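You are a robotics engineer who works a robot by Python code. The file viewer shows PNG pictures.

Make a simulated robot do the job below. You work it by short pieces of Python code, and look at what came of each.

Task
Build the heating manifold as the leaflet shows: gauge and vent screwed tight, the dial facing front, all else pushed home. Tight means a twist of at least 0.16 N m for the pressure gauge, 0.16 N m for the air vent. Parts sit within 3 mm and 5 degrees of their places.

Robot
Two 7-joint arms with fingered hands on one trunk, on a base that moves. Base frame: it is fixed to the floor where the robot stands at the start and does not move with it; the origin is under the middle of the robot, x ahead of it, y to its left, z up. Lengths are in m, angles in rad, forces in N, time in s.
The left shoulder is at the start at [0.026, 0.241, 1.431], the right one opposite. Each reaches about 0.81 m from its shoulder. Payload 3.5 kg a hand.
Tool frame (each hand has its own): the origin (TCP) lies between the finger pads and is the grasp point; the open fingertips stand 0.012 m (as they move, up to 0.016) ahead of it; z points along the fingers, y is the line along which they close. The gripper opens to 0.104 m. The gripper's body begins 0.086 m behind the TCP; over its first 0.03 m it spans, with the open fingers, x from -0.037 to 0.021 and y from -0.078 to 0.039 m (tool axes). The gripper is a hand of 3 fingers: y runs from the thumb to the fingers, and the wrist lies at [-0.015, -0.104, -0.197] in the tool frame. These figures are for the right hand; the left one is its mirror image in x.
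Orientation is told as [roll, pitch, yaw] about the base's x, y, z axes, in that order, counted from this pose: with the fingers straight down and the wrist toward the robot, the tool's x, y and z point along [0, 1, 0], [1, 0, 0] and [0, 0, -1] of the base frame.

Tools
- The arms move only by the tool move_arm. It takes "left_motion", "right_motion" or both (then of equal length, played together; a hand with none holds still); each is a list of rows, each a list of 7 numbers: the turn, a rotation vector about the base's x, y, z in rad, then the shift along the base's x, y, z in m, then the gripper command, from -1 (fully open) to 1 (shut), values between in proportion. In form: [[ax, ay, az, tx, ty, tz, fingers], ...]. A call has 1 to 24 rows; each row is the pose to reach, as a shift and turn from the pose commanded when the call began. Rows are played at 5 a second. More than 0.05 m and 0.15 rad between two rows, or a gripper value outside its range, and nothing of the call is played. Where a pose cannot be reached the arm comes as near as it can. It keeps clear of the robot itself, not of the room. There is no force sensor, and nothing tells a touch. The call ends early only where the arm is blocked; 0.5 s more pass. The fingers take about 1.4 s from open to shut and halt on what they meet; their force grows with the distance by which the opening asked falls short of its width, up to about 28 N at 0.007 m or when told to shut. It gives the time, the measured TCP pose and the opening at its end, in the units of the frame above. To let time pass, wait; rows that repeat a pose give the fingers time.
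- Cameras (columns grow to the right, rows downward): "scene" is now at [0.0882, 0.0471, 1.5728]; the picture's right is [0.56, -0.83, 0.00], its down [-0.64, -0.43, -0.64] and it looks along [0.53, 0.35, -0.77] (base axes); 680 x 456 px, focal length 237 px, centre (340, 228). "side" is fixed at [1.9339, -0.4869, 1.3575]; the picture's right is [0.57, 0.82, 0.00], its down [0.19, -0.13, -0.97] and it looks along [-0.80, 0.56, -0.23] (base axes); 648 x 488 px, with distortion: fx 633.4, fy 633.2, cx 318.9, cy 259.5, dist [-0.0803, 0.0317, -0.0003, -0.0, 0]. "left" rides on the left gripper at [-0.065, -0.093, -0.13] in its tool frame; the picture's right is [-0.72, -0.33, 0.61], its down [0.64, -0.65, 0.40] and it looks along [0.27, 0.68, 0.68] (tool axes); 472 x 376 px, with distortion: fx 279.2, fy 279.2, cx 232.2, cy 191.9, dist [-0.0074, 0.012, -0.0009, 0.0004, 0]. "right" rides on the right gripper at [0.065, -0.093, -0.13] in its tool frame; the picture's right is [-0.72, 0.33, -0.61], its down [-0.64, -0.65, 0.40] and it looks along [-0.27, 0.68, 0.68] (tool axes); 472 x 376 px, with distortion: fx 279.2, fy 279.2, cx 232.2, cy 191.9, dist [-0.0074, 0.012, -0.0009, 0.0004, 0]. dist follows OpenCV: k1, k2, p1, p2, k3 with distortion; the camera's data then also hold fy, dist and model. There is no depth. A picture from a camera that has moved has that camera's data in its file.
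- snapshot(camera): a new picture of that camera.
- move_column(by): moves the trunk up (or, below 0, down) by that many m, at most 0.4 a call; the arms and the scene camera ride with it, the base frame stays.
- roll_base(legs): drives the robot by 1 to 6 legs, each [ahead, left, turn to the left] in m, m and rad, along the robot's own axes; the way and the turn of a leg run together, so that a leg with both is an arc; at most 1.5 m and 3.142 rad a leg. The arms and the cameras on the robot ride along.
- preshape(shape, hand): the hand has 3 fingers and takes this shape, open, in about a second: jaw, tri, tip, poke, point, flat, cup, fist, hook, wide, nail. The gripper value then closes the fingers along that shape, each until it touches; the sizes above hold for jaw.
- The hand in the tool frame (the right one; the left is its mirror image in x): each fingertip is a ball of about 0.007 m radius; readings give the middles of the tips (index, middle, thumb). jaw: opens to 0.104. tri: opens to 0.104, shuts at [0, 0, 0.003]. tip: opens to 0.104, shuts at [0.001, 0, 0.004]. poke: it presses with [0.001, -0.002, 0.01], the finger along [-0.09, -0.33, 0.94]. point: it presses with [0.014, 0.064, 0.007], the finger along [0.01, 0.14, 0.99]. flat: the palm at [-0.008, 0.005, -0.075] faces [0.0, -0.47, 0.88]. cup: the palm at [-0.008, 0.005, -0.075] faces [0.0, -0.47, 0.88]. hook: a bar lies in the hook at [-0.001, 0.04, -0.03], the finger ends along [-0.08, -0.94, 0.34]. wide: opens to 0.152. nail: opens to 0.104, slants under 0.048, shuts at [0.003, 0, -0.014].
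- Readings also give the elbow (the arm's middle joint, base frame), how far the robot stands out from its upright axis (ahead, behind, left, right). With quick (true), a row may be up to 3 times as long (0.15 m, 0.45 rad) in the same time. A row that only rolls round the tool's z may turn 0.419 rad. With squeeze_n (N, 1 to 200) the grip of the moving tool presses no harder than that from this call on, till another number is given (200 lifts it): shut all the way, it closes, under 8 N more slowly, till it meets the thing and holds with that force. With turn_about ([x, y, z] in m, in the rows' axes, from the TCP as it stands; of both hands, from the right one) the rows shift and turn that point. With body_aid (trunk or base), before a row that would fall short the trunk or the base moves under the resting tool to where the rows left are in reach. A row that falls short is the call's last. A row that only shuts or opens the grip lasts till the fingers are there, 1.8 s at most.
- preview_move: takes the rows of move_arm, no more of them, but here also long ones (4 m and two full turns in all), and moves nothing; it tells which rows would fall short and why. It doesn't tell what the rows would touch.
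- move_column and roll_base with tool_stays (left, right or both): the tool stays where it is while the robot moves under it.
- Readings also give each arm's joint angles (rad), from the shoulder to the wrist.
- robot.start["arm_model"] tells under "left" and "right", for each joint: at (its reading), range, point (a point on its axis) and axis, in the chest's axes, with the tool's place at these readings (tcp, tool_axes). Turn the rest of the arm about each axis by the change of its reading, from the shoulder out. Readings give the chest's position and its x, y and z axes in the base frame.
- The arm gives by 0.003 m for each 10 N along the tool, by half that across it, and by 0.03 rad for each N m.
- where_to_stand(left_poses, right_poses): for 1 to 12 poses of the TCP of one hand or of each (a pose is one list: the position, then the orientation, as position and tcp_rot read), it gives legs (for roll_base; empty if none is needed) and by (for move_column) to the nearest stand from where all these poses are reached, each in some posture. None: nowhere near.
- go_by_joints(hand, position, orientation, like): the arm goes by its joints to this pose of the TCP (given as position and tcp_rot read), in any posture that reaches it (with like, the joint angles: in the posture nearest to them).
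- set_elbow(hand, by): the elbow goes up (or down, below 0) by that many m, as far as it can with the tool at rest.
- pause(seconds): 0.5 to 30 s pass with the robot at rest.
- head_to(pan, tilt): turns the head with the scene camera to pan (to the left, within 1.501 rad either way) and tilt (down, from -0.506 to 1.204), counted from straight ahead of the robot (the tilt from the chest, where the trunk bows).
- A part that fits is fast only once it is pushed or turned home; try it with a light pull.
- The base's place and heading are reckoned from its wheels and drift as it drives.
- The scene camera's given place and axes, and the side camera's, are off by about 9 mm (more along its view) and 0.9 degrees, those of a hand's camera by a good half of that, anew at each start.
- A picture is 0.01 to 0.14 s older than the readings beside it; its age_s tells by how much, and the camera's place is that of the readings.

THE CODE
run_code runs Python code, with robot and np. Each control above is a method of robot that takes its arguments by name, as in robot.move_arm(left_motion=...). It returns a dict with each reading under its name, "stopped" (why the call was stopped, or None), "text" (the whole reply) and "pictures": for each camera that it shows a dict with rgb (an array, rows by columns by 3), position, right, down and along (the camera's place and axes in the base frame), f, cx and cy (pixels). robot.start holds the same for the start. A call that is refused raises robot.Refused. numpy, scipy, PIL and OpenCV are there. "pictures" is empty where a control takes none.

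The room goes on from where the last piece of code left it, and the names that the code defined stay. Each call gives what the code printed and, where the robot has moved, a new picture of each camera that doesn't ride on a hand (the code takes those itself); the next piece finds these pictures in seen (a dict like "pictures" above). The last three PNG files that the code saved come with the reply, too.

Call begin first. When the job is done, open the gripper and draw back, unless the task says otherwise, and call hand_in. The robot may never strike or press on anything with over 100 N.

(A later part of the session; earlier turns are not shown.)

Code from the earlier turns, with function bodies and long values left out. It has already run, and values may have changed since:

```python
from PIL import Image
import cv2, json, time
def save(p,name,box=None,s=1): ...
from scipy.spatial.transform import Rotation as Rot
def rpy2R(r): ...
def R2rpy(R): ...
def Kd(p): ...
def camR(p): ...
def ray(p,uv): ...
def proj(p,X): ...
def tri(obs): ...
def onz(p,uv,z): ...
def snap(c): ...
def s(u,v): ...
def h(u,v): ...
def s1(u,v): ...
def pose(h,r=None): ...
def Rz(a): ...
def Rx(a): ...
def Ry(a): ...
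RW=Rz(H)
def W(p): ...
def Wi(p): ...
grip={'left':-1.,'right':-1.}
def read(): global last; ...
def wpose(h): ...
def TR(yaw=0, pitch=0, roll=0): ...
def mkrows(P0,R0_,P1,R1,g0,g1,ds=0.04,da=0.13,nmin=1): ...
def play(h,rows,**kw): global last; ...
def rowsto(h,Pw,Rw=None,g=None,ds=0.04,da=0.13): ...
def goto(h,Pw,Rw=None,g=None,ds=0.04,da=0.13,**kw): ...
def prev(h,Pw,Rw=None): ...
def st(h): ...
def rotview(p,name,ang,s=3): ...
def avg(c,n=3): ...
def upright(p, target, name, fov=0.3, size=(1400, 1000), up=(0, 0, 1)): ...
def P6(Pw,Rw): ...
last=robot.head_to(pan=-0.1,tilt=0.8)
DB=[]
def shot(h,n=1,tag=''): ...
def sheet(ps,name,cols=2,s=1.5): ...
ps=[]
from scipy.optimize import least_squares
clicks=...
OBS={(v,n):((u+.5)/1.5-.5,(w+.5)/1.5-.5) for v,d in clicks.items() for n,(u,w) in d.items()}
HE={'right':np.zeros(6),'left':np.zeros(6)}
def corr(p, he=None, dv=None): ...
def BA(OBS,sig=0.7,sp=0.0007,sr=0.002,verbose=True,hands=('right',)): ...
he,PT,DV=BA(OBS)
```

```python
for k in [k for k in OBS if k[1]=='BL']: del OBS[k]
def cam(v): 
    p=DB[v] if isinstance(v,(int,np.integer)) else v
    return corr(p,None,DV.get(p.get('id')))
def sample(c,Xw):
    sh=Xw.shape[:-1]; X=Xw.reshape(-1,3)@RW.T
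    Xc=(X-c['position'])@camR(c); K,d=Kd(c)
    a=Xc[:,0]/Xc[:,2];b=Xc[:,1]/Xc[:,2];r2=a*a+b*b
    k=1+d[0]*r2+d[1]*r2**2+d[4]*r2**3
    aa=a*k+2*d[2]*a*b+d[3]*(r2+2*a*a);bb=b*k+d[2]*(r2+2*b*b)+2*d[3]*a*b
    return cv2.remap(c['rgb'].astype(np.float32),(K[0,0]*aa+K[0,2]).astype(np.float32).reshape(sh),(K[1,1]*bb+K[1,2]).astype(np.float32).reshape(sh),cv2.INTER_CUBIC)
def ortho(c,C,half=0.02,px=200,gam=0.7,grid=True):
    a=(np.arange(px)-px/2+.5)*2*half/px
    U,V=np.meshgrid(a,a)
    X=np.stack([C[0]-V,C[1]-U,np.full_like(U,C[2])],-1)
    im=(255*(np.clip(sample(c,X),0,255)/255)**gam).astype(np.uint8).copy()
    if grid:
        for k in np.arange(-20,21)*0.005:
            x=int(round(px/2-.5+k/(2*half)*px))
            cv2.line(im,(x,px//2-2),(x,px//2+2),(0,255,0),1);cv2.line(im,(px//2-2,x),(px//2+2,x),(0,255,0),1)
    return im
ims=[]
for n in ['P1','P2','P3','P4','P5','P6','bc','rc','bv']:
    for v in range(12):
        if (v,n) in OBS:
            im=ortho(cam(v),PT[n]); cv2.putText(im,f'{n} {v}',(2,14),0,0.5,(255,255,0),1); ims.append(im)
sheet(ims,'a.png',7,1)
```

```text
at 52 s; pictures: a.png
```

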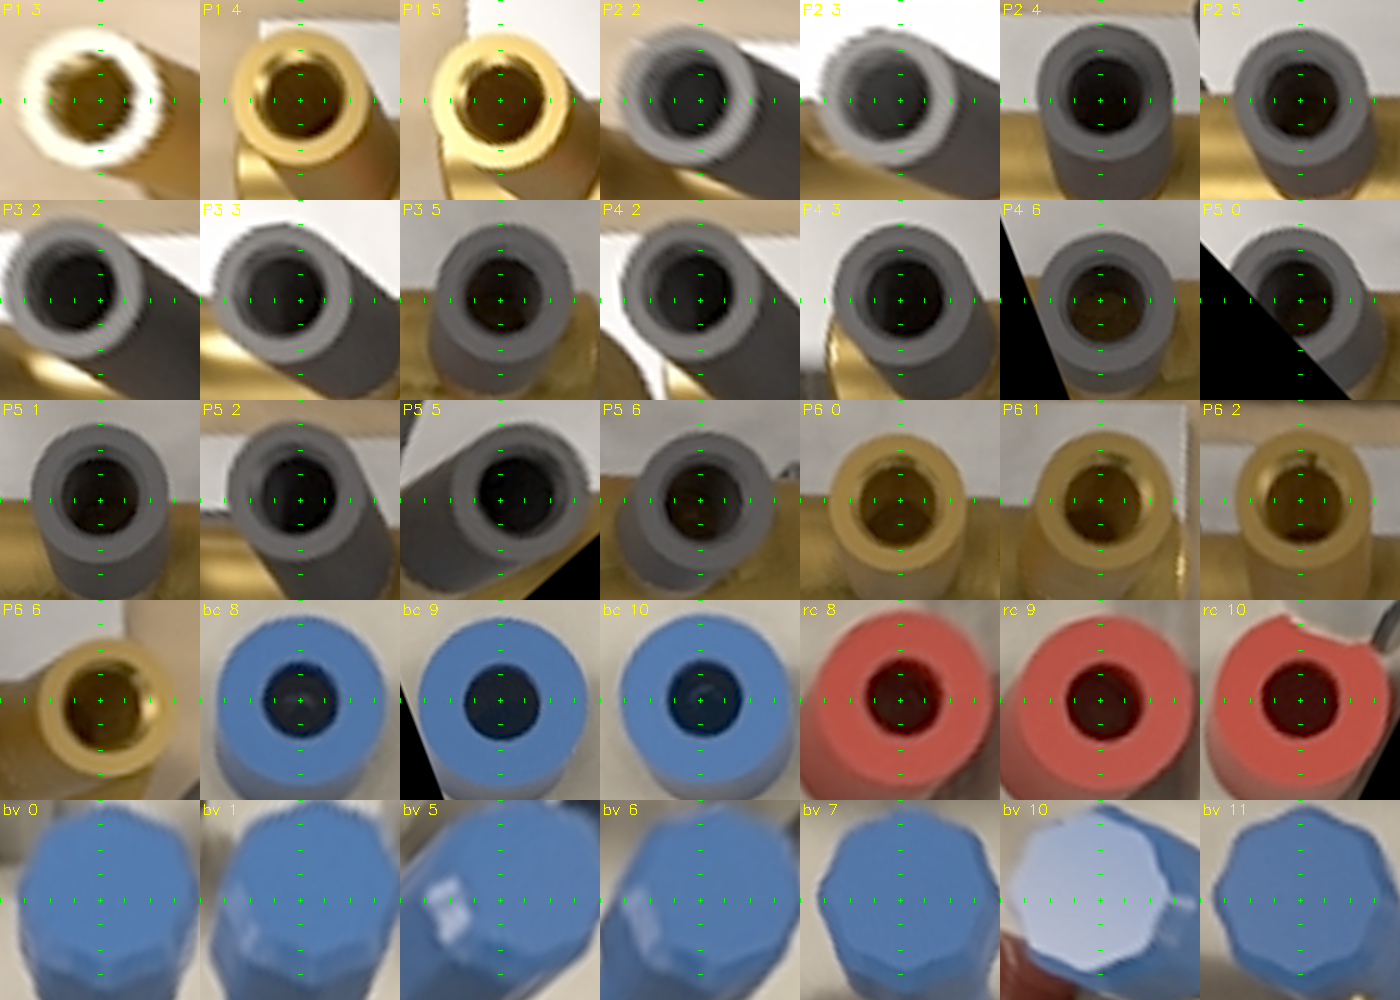

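```python
from scipy.ndimage import gaussian_filter1d
def circfit(c,C,R,tol=0.002,it=4,freeR=True,angs=None):
    C=np.array(C,float).copy(); th=np.linspace(0,2*np.pi,72,endpoint=False) if angs is None else angs
    for i in range(it):
        rr=np.linspace(-tol-0.001,tol+0.001,61)
        X=np.stack([C[0]+np.outer(np.cos(th),R+rr),C[1]+np.outer(np.sin(th),R+rr),np.full((len(th),61),C[2])],-1)
        I=np.sqrt(np.clip(sample(c,X),0,255)); valid=(I.sum(-1)>0.5).all(1)
        G=np.linalg.norm(gaussian_filter1d(I,2,axis=1,order=1),axis=-1); G[:,np.abs(rr)>tol]=0
        k=G.argmax(1); g=G.max(1); w=np.minimum(g/np.percentile(g,70),1)*valid*(np.abs(rr[k])<tol*0.95)
        pts=C[:2]+(R+rr[k])[:,None]*np.c_[np.cos(th),np.sin(th)]
        f=lambda x:w*(np.linalg.norm(pts-x[:2],axis=1)-(x[2] if freeR else R))/0.0002
        s_=least_squares(f,np.r_[C[:2],R],loss='cauchy',x_scale=0.001)
        C[:2]=s_.x[:2]
        if freeR: R=s_.x[2]
        tol=max(tol*0.7,0.001)
    return C,R,np.mean(np.abs(s_.fun[w>0.3])<1.5)
ims=[]
for n in ['P1','P2','P3','P4','P5','P6','bc','rc']:
    for v in range(12):
        if (v,n) in OBS:
            c=cam(v); C0=PT[n].copy()
            if n[0]=='P':
                zz=0.875; C0=Wi(onz(c,OBS[v,n],zz))
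                C,R,q=circfit(c,C0,0.0135,0.003)
            else: C,R,q=circfit(c,C0,0.0076)
            OBS[v,n]=tuple(proj(c,W(C)))
            im=ortho(c,C,grid=False); cv2.circle(im,(int(99.5*16),int(99.5*16)),int(R/0.04*200*16),(0,255,0),1,cv2.LINE_AA,4); cv2.putText(im,f'{n} {v} {R*1000:.1f} {q:.2f}',(2,14),0,0.5,(255,255,0),1); ims.append(im)
sheet(ims,'a.png',7,1)
# hand mask
MASK={}
m=np.full((376,472),255,np.uint8)
cv2.fillPoly(m,[np.array([(472,130),(320,112),(290,128),(226,170),(228,200),(255,215),(222,278),(170,305),(148,350),(160,376),(472,376)])],0); MASK['right']=m; MASK['left']=m[:,::-1].copy()
```

```text
at 52 s; pictures: a.png
```

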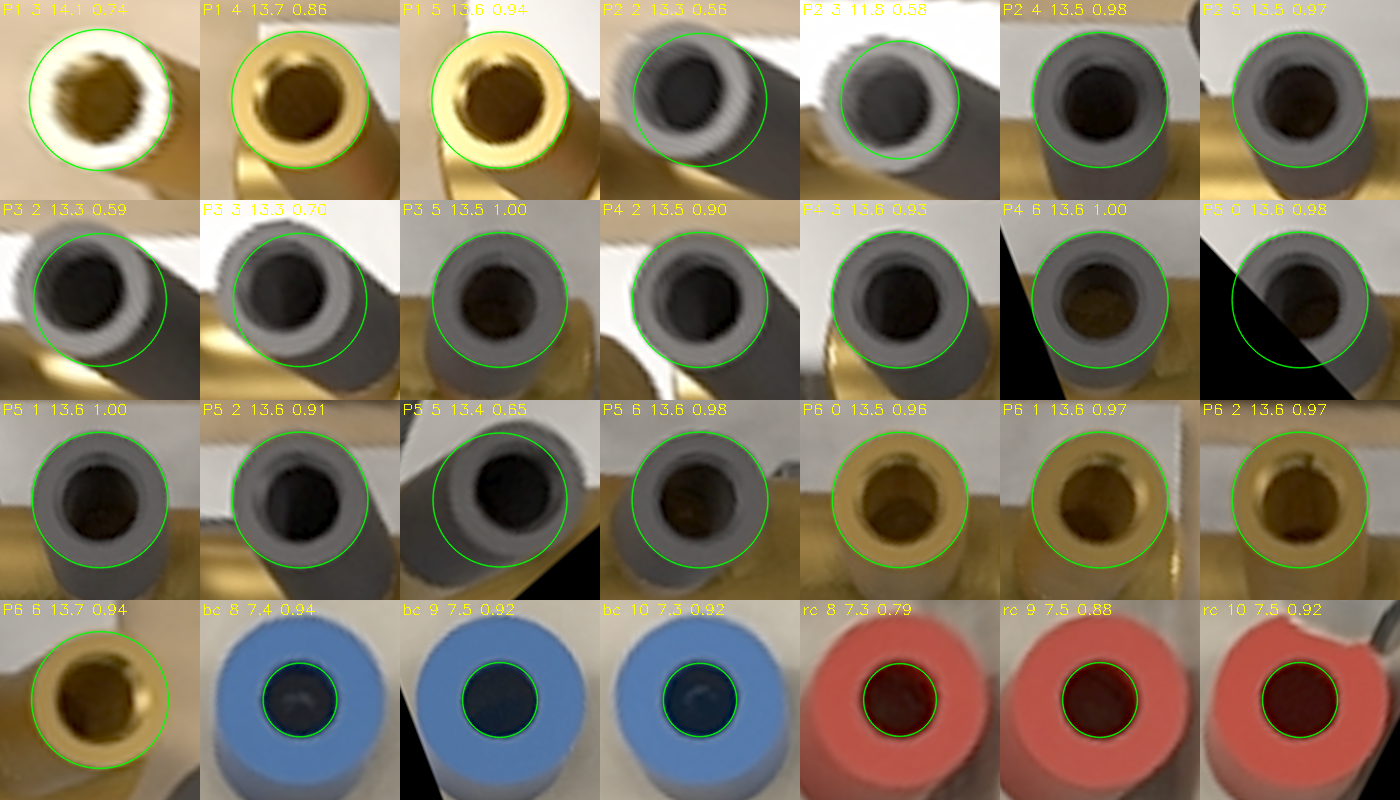

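```python
def views(h,lst):
    ps=[]
    for Pw,ang in lst:
        t=prev(h,Pw,TR(*ang))
        if not t.startswith('every'): print(Pw,t[:300]); continue
        if not goto(h,Pw,TR(*ang)): break
        read(); p=shot(h,2); ps.append(p); print(p['id'],Pw,ang,last[h+'_joint angles'])
    return ps
goto('right',[0.66,0.12,1.02],TR(0.6))
ps=views('right',[([0.64,0.22,0.97],(0.5,0.0,0.4)),([0.64,0.25,0.97],(0.6,-0.1,-0.35)),([0.60,0.24,0.93],(0.5,0.5,0)),([0.66,0.26,0.99],(1.0,-0.35,0)),([0.64,0.25,0.96],(1.7,0,0))])
goto('right',[0.62,0.10,1.02],TR(0.5)); goto('right',[0.62,-0.05,1.02],TR(0.2))
goto('left',[0.60,0.62,1.05],TR(0))
pl=views('left',[([0.62,0.52,0.96],(0,0,0)),([0.62,0.46,0.96],(-0.7,0,0)),([0.63,0.42,0.97],(-0.5,0,-0.4)),([0.63,0.40,0.97],(-0.6,-0.1,0.35)),([0.60,0.42,0.93],(-0.5,0.5,0)),([0.64,0.38,0.99],(-1.0,-0.35,0)),([0.64,0.36,0.97],(-1.6,0,0))])
goto('left',[0.60,0.55,1.02],TR(-0.5))
sheet(ps,'a.png',3,1);sheet(pl,'b.png',3,1)
```

```text
12 [0.64, 0.22, 0.97] (0.5, 0.0, 0.4) [1.602, 0.826, -1.768, 2.012, 1.166, -0.651, 0.988]
13 [0.64, 0.25, 0.97] (0.6, -0.1, -0.35) [1.806, 0.321, -1.906, 2.018, 0.894, -1.311, 1.136]
14 [0.6, 0.24, 0.93] (0.5, 0.5, 0) [1.389, 0.702, -2.025, 2.346, -0.267, -1.206, 1.712]
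15 [0.66, 0.26, 0.99] (1.0, -0.35, 0) [1.963, 0.26, -2.056, 1.571, 1.806, -0.888, 0.213]
16 [0.64, 0.25, 0.96] (1.7, 0, 0) [1.656, 0.541, -1.789, 1.621, 2.021, -0.848, -0.843]
17 [0.62, 0.52, 0.96] (0, 0, 0) [0.49, 0.756, -0.513, 2.316, 0.464, -1.646, 0.822]
18 [0.62, 0.46, 0.96] (-0.7, 0, 0) [0.616, 0.777, -0.581, 2.173, 0.904, -1.368, 0.194]
19 [0.63, 0.42, 0.97] (-0.5, 0, -0.4) [0.588, 0.663, -0.482, 2.032, 1.072, -1.325, 0.4]
20 [0.63, 0.4, 0.97] (-0.6, -0.1, 0.35) [0.888, 0.476, -0.976, 2.161, 0.443, -1.754, 0.412]
21 [0.6, 0.42, 0.93] (-0.5, 0.5, 0) [0.199, 0.874, -0.73, 2.354, -0.019, -0.764, 0.791]
22 [0.64, 0.38, 0.99] (-1.0, -0.35, 0) [1.196, 0.456, -1.049, 1.768, 1.147, -1.627, 0.126]
23 [0.64, 0.36, 0.97] (-1.6, 0, 0) [1.052, 0.518, -0.93, 1.686, 1.454, -1.381, -0.667]
at 87 s; pictures: scene, side, a.png, b.png
```

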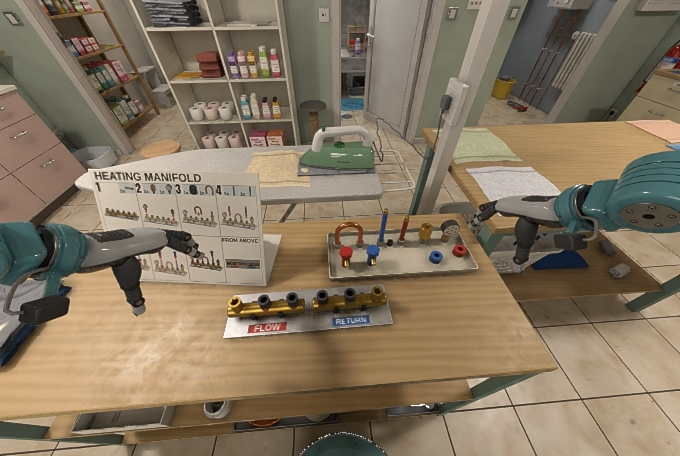

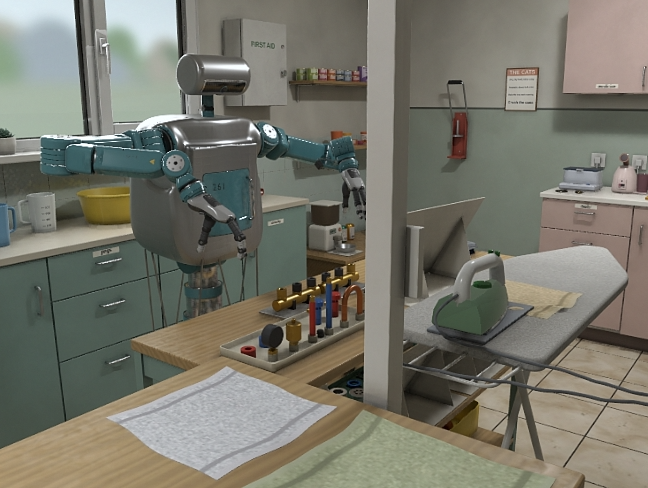

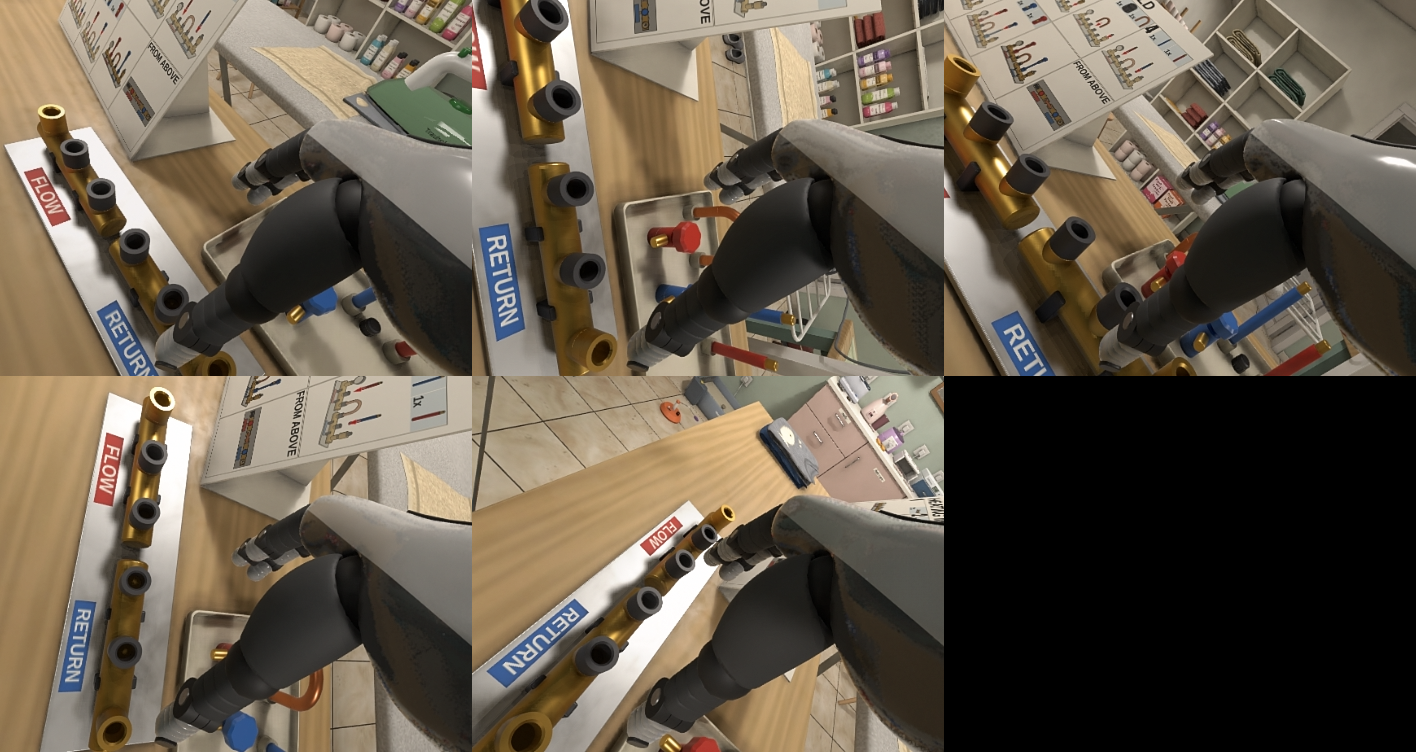

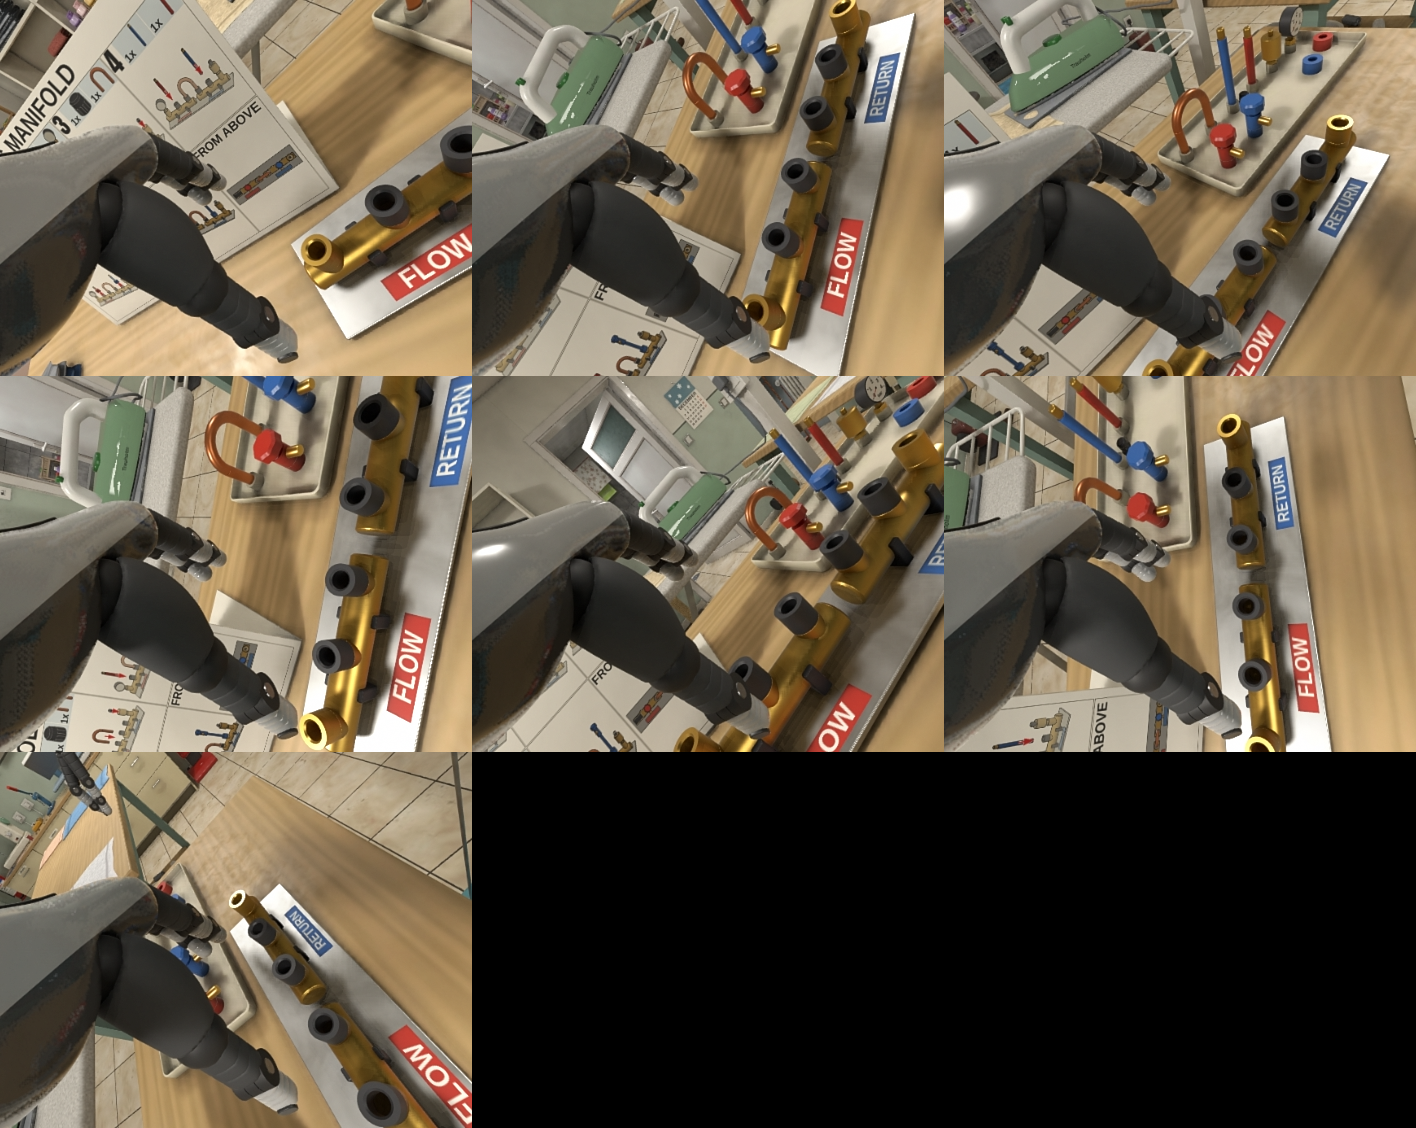

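```python
def visible(p,c,Xw,m=8):
    uv=np.atleast_2d(proj(c,np.atleast_2d(Xw)@RW.T))
    if (((np.atleast_2d(Xw)@RW.T-c['position'])@c['along'])<0.03).any(): return False
    for u,v in uv:
        if not(m<u<472-m and m<v<376-m) or MASK[p['hand']][int(v),int(u)]==0: return False
    return True
def ring(C,R,n=12):
    th=np.linspace(0,2*np.pi,n,endpoint=False); return np.array(C)+R*np.c_[np.cos(th),np.sin(th),0*th]
def portfind(c,C0,rng=0.008):
    # coarse: template score of rim edges, then edge fit
    px=240;half=0.03
    im=np.sqrt(ortho(c,C0,half,px,1,False).astype(np.float32)); sc=px/(2*half)
    im=cv2.GaussianBlur(im,(0,0),1.5)
    gx=cv2.Sobel(im,cv2.CV_32F,1,0);gy=cv2.Sobel(im,cv2.CV_32F,0,1)
    th=np.linspace(0,2*np.pi,60,endpoint=False);k=int(rng*sc);S=np.zeros((2*k+1,2*k+1))
    for t in th:
        G=np.sqrt(np.minimum(np.linalg.norm(gx*np.cos(t)+gy*np.sin(t),axis=-1),3))
        x=int(round(px/2-.5+0.01355*sc*np.cos(t)));y=int(round(px/2-.5+0.01355*sc*np.sin(t)))
        S+=G[y-k:y+k+1,x-k:x+k+1]
    dark=cv2.blur(im.mean(-1),(30,30))[px//2-k:px//2+k+1,px//2-k:px//2+k+1]
    S=S/60-0.03*dark
    y,x=np.unravel_index(S.argmax(),S.shape)
    C=np.array([C0[0]-(y-k)/sc,C0[1]-(x-k)/sc,C0[2]])
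    return circfit(c,C,0.01355,0.0012)
ZP=0.875
def detect_ports(vs,rng=0.008):
    ims=[]
    for v in vs:
        c=cam(v)
        for i in range(1,7):
            n=f'P{i}'; C0=np.r_[PT[n][:2],ZP]
            OBS.pop((v,n),None)
            if not visible(DB[v],c,ring(C0,0.011),2): continue
            C,R,q=portfind(c,C0,rng)
            ok=q>0.8 and abs(R-0.01355)<0.0006
            if ok: OBS[v,n]=tuple(proj(c,W(C)))
            im=ortho(c,C,px=120,grid=False); cv2.circle(im,(int(59.5*16),int(59.5*16)),int(R/0.04*120*16),(0,255,0) if ok else (255,0,0),1,cv2.LINE_AA,4); cv2.putText(im,f'{n} {v} {R*1000:.1f} {q:.2f}',(2,10),0,0.35,(255,255,0),1); ims.append(im)
    return ims
ims=detect_ports(range(24))
sheet(ims,'a.png',12,1)
he,PT2,DV=BA({k:v for k,v in OBS.items() if k[1] not in ('bv','rv')},0.4,hands=('right','left')); HE.update(he); PT.update(PT2)
for n in PT: print(n,PT[n])
```

```text
he [ 0.0041  0.0007  0.0012 -0.0004  0.001  -0.0081  0.0009  0.0023 -0.0036  0.0078  0.0018  0.0147] 
sd [0.0011 0.0011 0.0008 0.0034 0.0036 0.0024 0.0017 0.0016 0.0011 0.0051 0.0059 0.0032] rms px 0.19608327831054423 dv rms [0.0003 0.0003 0.0005 0.0009 0.0008 0.0008]
BL [0.6743 0.5211 0.8309]
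BR [0.6778 0.1304 0.8021]
FL [0.5761 0.5303 0.8059]
FR [0.5699 0.1319 0.8041]
P1 [0.6284 0.4949 0.8726]
P2 [0.6274 0.4304 0.8725]
P3 [0.6264 0.3658 0.8722]
P4 [0.6253 0.296  0.8723]
P5 [0.6242 0.2311 0.8722]
P6 [0.6231 0.1663 0.8722]
bc [ 0.7438 -0.04    0.8249]
bp [0.8214 0.1093 0.9464]
bv [0.752  0.1521 0.8692]
rc [ 0.7599 -0.119   0.8241]
rp [0.8198 0.0452 0.916 ]
rv [0.7533 0.2271 0.8682]
vn [ 0.8167 -0.0265  0.8799]
at 87 s; pictures: a.png
```

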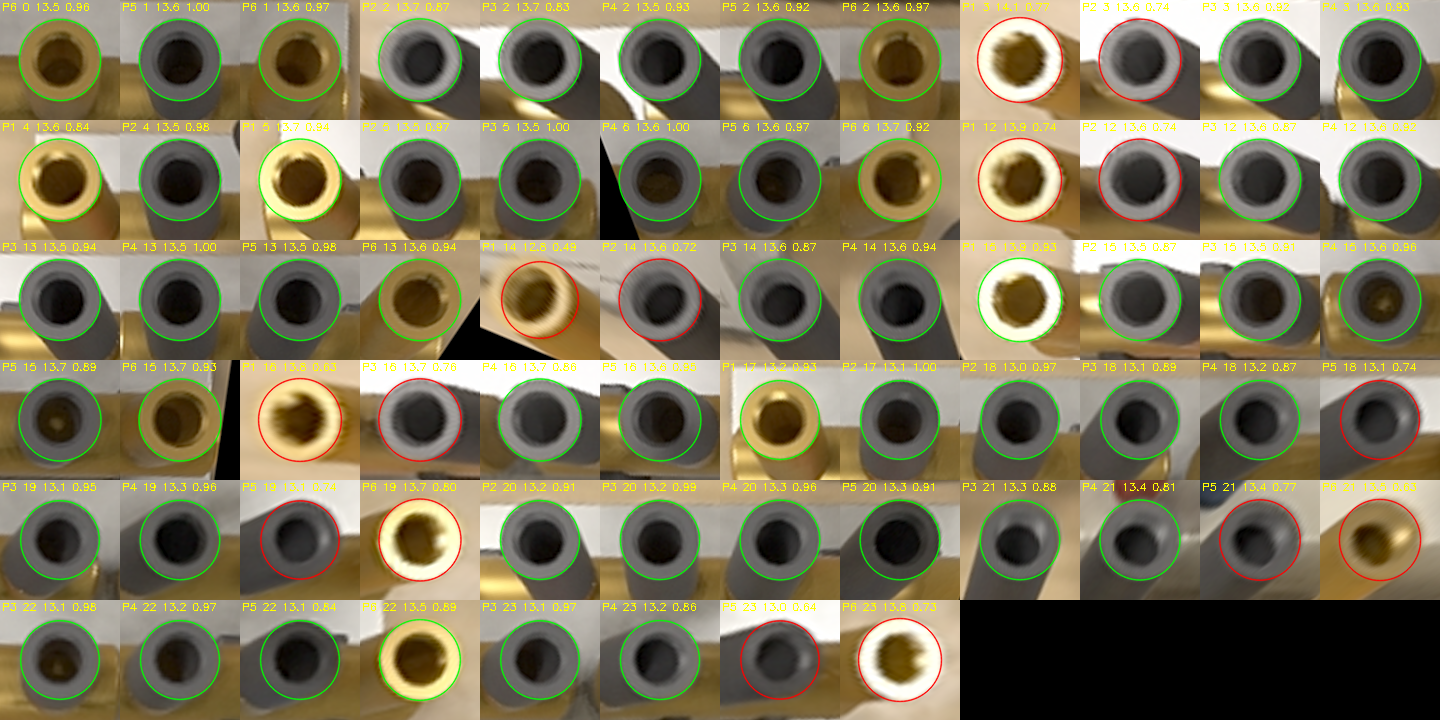

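```python
import scipy.sparse as sps
ZP=0.8722
def BA2(OBS,sigf,sp=0.0006,sr=0.0015,hands=('right','left'),nfev=30):
    cnt={}
    for v,n in OBS: cnt.setdefault(n,[]).append(v)
    names=sorted([n for n in cnt if len(cnt[n])>1]); ni={n:i for i,n in enumerate(names)}
    keys=[k for k in OBS if k[1] in ni]; views=sorted({v for v,n in keys}); vi={v:i for i,v in enumerate(views)}
    cams={v:cam(v) for v in views}
    X0=np.array([tri([(cams[v],OBS[v,n]) for v in cnt[n]])[0] for n in names])
    uv=np.array([cv2.undistortPoints(np.array([[OBS[k]]],float),*Kd(DB[k[0]]))[0,0] for k in keys])
    iv=np.array([vi[k[0]] for k in keys]);ip=np.array([ni[k[1]] for k in keys]);sg=np.array([sigf(k[1]) for k in keys])/279.2
    Rv=np.array([camR(DB[v]) for v in views]);Ov=np.array([DB[v]['position'] for v in views]);hv=np.array([hands.index(DB[v]['hand']) for v in views])
    nh=6*len(hands);nv=6*len(views)
    x=np.r_[np.concatenate([HE[h] for h in hands]),np.concatenate([DV.get(v,np.zeros(6)) for v in views]),X0.ravel()]
    def rp(he,dv,X):
        O=Ov+np.einsum('vij,vj->vi',Rv,he[hv,:3])+dv[:,:3]
        R=Rot.from_rotvec(dv[:,3:]).as_matrix()@Rv@Rot.from_rotvec(he[hv,3:]).as_matrix()
        Xc=np.einsum('kji,kj->ki',R[iv],X[ip]-O[iv]); return (Xc[:,:2]/Xc[:,2:]-uv)/sg[:,None]
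    un=lambda x:(x[:nh].reshape(-1,6),x[nh:nh+nv].reshape(-1,6),x[nh+nv:].reshape(-1,3))
    pw=np.r_[np.tile(1/np.r_[[0.005]*3,[0.01]*3],len(hands)),np.tile(1/np.r_[[sp]*3,[sr]*3],len(views)),np.zeros(X0.size)]
    K=len(keys);e=1e-6
    for it in range(nfev):
        he,dv,X=un(x); r=rp(he,dv,X); w=1/np.sqrt(1+(r**2).sum(1)/4)
        I=[];J=[];V=[]
        for blk,cols,nc in ((0,6*hv[iv],6),(1,nh+6*iv,6),(2,nh+nv+3*ip,3)):
            for j in range(nc):
                a=[he.copy(),dv.copy(),X.copy()];a[blk][:,j]+=e
                d=(rp(*a)-r)/e*w[:,None]
                for q in range(2): I.append(2*np.arange(K)+q);J.append(cols+j);V.append(d[:,q])
        Jm=sps.csr_matrix((np.concatenate(V),(np.concatenate(I),np.concatenate(J))),shape=(2*K,len(x)))
        A=(Jm.T@Jm).toarray()+np.diag(pw**2+1e-1);b=Jm.T@(r*w[:,None]).ravel()+pw**2*x
        dx=-np.linalg.solve(A,b);x=x+dx
        if np.abs(dx[:nh+nv]).max()<2e-6:break
    he,dv,X=un(x);r=rp(he,dv,X);sd=np.sqrt(np.diag(np.linalg.inv(A)))
    print('it',it,'K',K,'he',he,'\nsd',sd[:nh],'median res',np.median(np.linalg.norm(r,axis=1)),'dv rms',np.sqrt((dv**2).mean(0)))
    for i,h in enumerate(hands): HE[h]=he[i].copy()
    for v in views: DV[v]=dv[vi[v]].copy()
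    return {n:Wi(X[ni[n]]) for n in names},{k:np.linalg.norm(r[i]) for i,k in enumerate(keys)}
detect_ports(range(24),0.003)
# SIFT
sift=cv2.SIFT_create(contrastThreshold=0.02,enable_precise_upscale=True)
FE={}
for v in range(24):
    g=cv2.cvtColor(DB[v]['rgb'],cv2.COLOR_RGB2GRAY); kp,de=sift.detectAndCompute(g,MASK[DB[v]['hand']])
    de=np.sqrt(de/de.sum(1,keepdims=True)); pts=np.array([k.pt for k in kp]); c=cam(v)
    n=cv2.undistortPoints(pts[:,None],*Kd(c))[:,0]; D=np.c_[n,np.ones(len(n))]@camR(c).T; D/=np.linalg.norm(D,axis=1,keepdims=True)
    FE[v]=(pts,de,D,np.array(c['position']),np.array([k.size for k in kp]))
par={}
def find(a):
    while par.setdefault(a,a)!=a: a=par[a]
    return a
for a in range(24):
    for b in range(a+1,24):
        pa,da,Da,oa,sa=FE[a];pb,db,Db,ob,sb=FE[b]
        d=np.sqrt(np.maximum(2-2*da@db.T,0)); j=d.argmin(1); s2=np.sort(d,1)
        for i in np.where((s2[:,0]<0.72*s2[:,1])&(d.argmin(0)[j]==np.arange(len(j)))&(sa<6)&(sb[j]<6))[0]:
            nn=np.cross(ob-oa,Da[i]);nn/=np.linalg.norm(nn)
            if abs(nn@Db[j[i]])<0.008: par[find((a,i))]=find((b,j[i]))
tr={}
for k in list(par): tr.setdefault(find(k),[]).append(k)
nS=0
for t in tr.values():
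    if len(t)<2 or len({v for v,i in t})<len(t): continue
    X,e=tri([(cam(v),FE[v][0][i]) for v,i in t])
    if np.abs(e).max()>2.5 or any(not 0.1<(X-FE[v][3])@FE[v][2][i]<5 for v,i in t): continue
    for v,i in t: OBS[v,f's{nS}']=tuple(FE[v][0][i])
    nS+=1
print(nS)
sigf=lambda n:0.2 if n[0]=='P' or n in('bc','rc') else 0.4 if n[0]=='s' else 1.0 if n in ('bv','rv') else 0.6
PT2,res=BA2(OBS,sigf,nfev=12); PT.update({k:v for k,v in PT2.items() if k[0]!='s'})
for n in PT: print(n,PT[n])
```

```text
784
it 11 K 2367 he [[ 0.0046  0.0014  0.0013  0.001  -0.0003 -0.0063]
 [ 0.0005  0.0009 -0.0041  0.0034  0.0028  0.0165]] 
sd [0.0004 0.0004 0.0005 0.0009 0.0009 0.0009 0.0005 0.0004 0.0006 0.0011 0.001  0.0011] median res 0.4373697672530388 dv rms [0.0004 0.0005 0.0006 0.0011 0.0008 0.0008]
BL [0.6743 0.5211 0.8309]
BR [0.6772 0.1303 0.8048]
FL [0.5761 0.5313 0.8046]
FR [0.5696 0.132  0.8059]
P1 [0.6289 0.4954 0.8717]
P2 [0.6277 0.4305 0.8719]
P3 [0.6266 0.3655 0.8719]
P4 [0.6254 0.2956 0.8721]
P5 [0.6243 0.2307 0.8721]
P6 [0.6231 0.1658 0.8722]
bc [ 0.7442 -0.0399  0.8244]
bp [0.8211 0.1088 0.9465]
bv [0.752  0.1518 0.8643]
rc [ 0.7597 -0.1187  0.8249]
rp [0.8198 0.0449 0.9161]
rv [0.7528 0.2266 0.8642]
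vn [ 0.8165 -0.0266  0.8801]
at 87 s; pictures: none, as the robot has not moved
```

```python
def elev(c,A,z0,z1,half=0.03,sc=5000,gam=0.75,label='',dirn=None):
    o=Wi(c['position']); d=np.array([A[0]-o[0],A[1]-o[1]]); d/=np.linalg.norm(d)
    if dirn is not None: d=np.array(dirn,float)
    e=np.array([d[1],-d[0]])
    w=int(2*half*sc);h_=int((z1-z0)*sc)
    U,V=np.meshgrid((np.arange(w)+.5)/sc-half,z1-(np.arange(h_)+.5)/sc)
    X=np.stack([A[0]+U*e[0],A[1]+U*e[1],V],-1)
    im=(255*(np.clip(sample(c,X),0,255)/255)**gam).astype(np.uint8).copy()
    for z in np.arange(np.ceil(z0*200)/200,z1,0.005):
        y=int(round((z1-z)*sc-.5)); big=abs(z*100-round(z*100))<0.01
        cv2.line(im,(0,y),(10 if big else 5,y),(0,255,0),1); cv2.line(im,(w//2-2,y),(w//2+2,y),(0,255,0),1)
        if big:
            cv2.putText(im,f'{z*1000:.0f}',(12,y+4),0,0.4,(0,255,0),1)
            for k in np.arange(-int(half*200),int(half*200)+1):
                x=int(round(w/2-.5+k*0.005*sc)); cv2.circle(im,(x,y),1,(0,255,0) if k%2==0 else (255,255,0),-1)
    cv2.putText(im,f'{label} e=({e[0]:.2f},{e[1]:.2f})',(40,12),0,0.42,(255,0,255),1)
    return im
goto('left',[0.55,0.70,1.08],TR(0))
ps=views('right',[([0.70,-0.08,0.93],(0.0,0.3,0)),([0.72,-0.14,0.89],(-0.1,0.45,0)),([0.72,-0.03,0.88],(0.1,0.5,0)),([0.72,0.02,0.89],(0.0,0.45,0))])
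sheet(ps,'a.png',2,1.5)
```

```text
24 [0.7, -0.08, 0.93] (0.0, 0.3, 0) [1.627, 1.319, -2.07, 1.991, 0.164, -0.641, 1.552]
25 [0.72, -0.14, 0.89] (-0.1, 0.45, 0) [1.335, 1.29, -1.934, 1.766, -0.358, -0.599, 2.042]
26 [0.72, -0.03, 0.88] (0.1, 0.5, 0) [1.325, 1.148, -1.979, 1.85, -0.494, -0.684, 2.065]
27 [0.72, 0.02, 0.89] (0.0, 0.45, 0) [1.372, 1.009, -1.995, 1.941, -0.23, -0.949, 1.927]
at 95 s; pictures: scene, side, a.png
```

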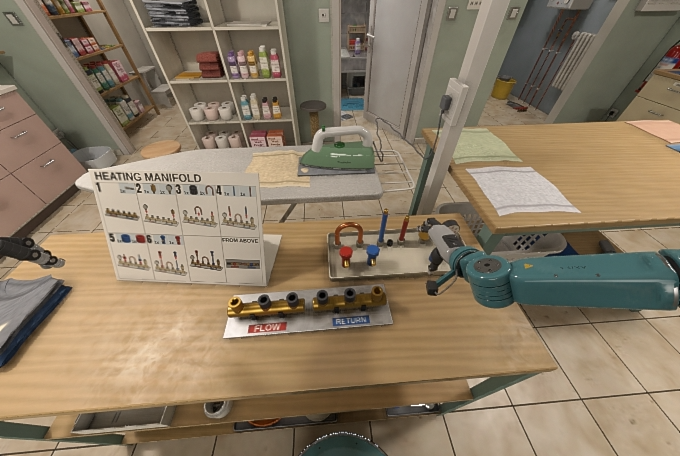

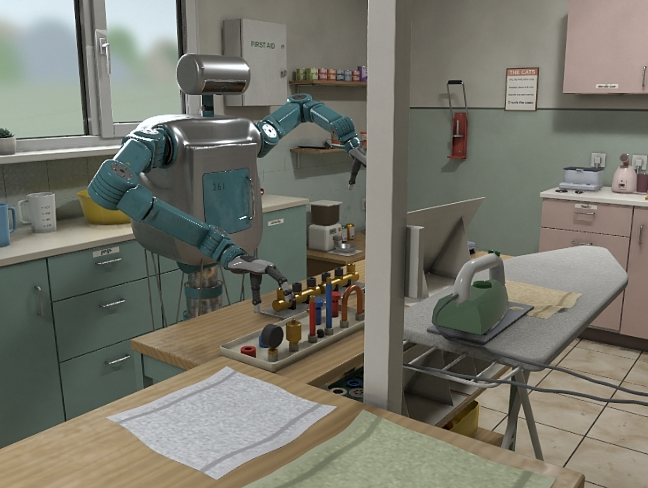

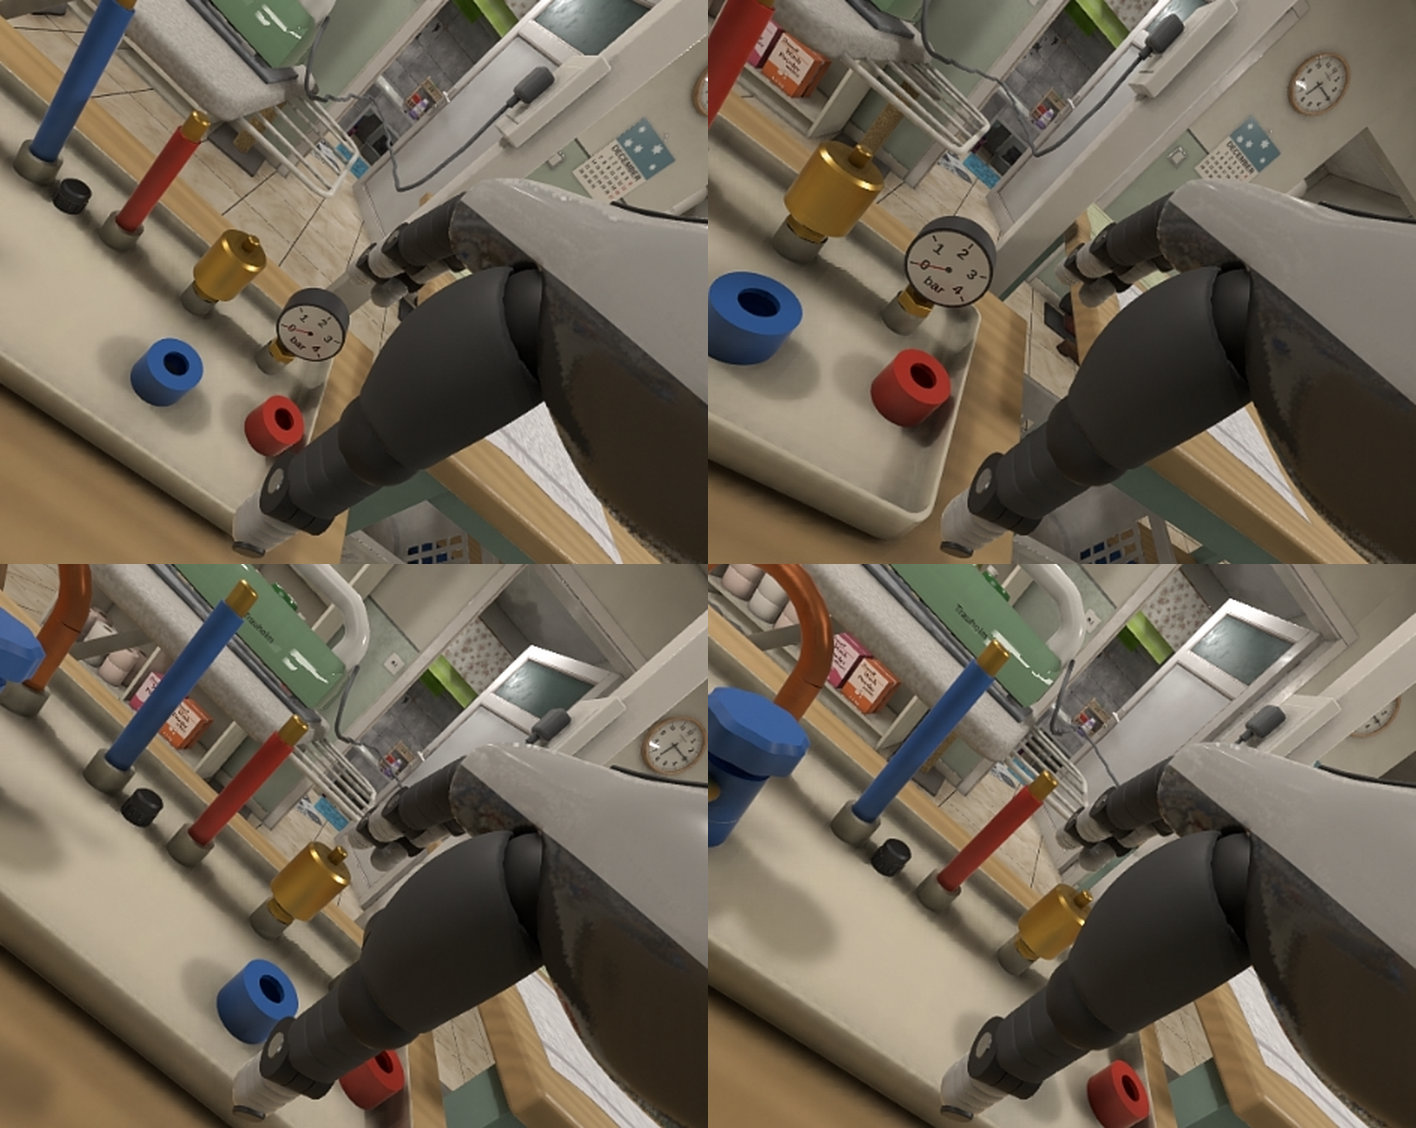

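```python
goto('right',[0.70,-0.03,0.97],TR(0,0.2))
ga,e=tri([(cam(24),(281/1.5,349/1.5)),(cam(25),(205/1.5,300/1.5)),(cam(9),(180/1.5,320/1.5))]);print(Wi(ga),e)
cp,e=tri([(cam(24),(74/1.5,187/1.5)),(cam(26),(147/1.5,235/1.5)),(cam(27),(187/1.5,286/1.5)),(cam(10),(210/1.5,249/1.5)),(cam(11),(246/1.5,455/1.5))]);print(Wi(cp),e)
PT['cap']=Wi(cp);PT['ga']=Wi(ga)
ims=[elev(cam(v),PT['vn'],0.795,0.895,label=f'vent {v}') for v in (25,26,9,10)]+[elev(cam(v),PT['ga'],0.795,0.895,label=f'gauge {v}') for v in (25,24,9,8)]
sheet(ims,'a.png',4,1.15)
ims=[elev(cam(v),PT[n],0.795,0.955,0.02,label=f'{n} {v}') for v,n in ((26,'bp'),(27,'bp'),(10,'bp'),(26,'rp'),(27,'rp'),(10,'rp'))]
sheet(ims,'b.png',6,1.15)
ims=[elev(cam(v),PT['cap'],0.795,0.835,0.02,8000,label=f'cap {v}') for v in (26,27,24,10,11,8)]+[elev(cam(v),PT[n],0.795,0.835,0.02,8000,label=f'{n} {v}') for v,n in ((26,'bc'),(25,'rc'))]
sheet(ims,'c.png',4,1.1)
```

```text
[ 0.8082 -0.0962  0.8277] [array([-0.3,  0.7]), array([-0.7, -0.9]), array([ 0.9, -0.2])]
[0.8152 0.0798 0.8178] [array([0.2, 1.6]), array([-1.5, -2. ]), array([-0.1,  0.3]), array([ 0.2, -0.5]), array([0.6, 1.1])]
at 96 s; pictures: scene, side, a.png, b.png, c.png
```

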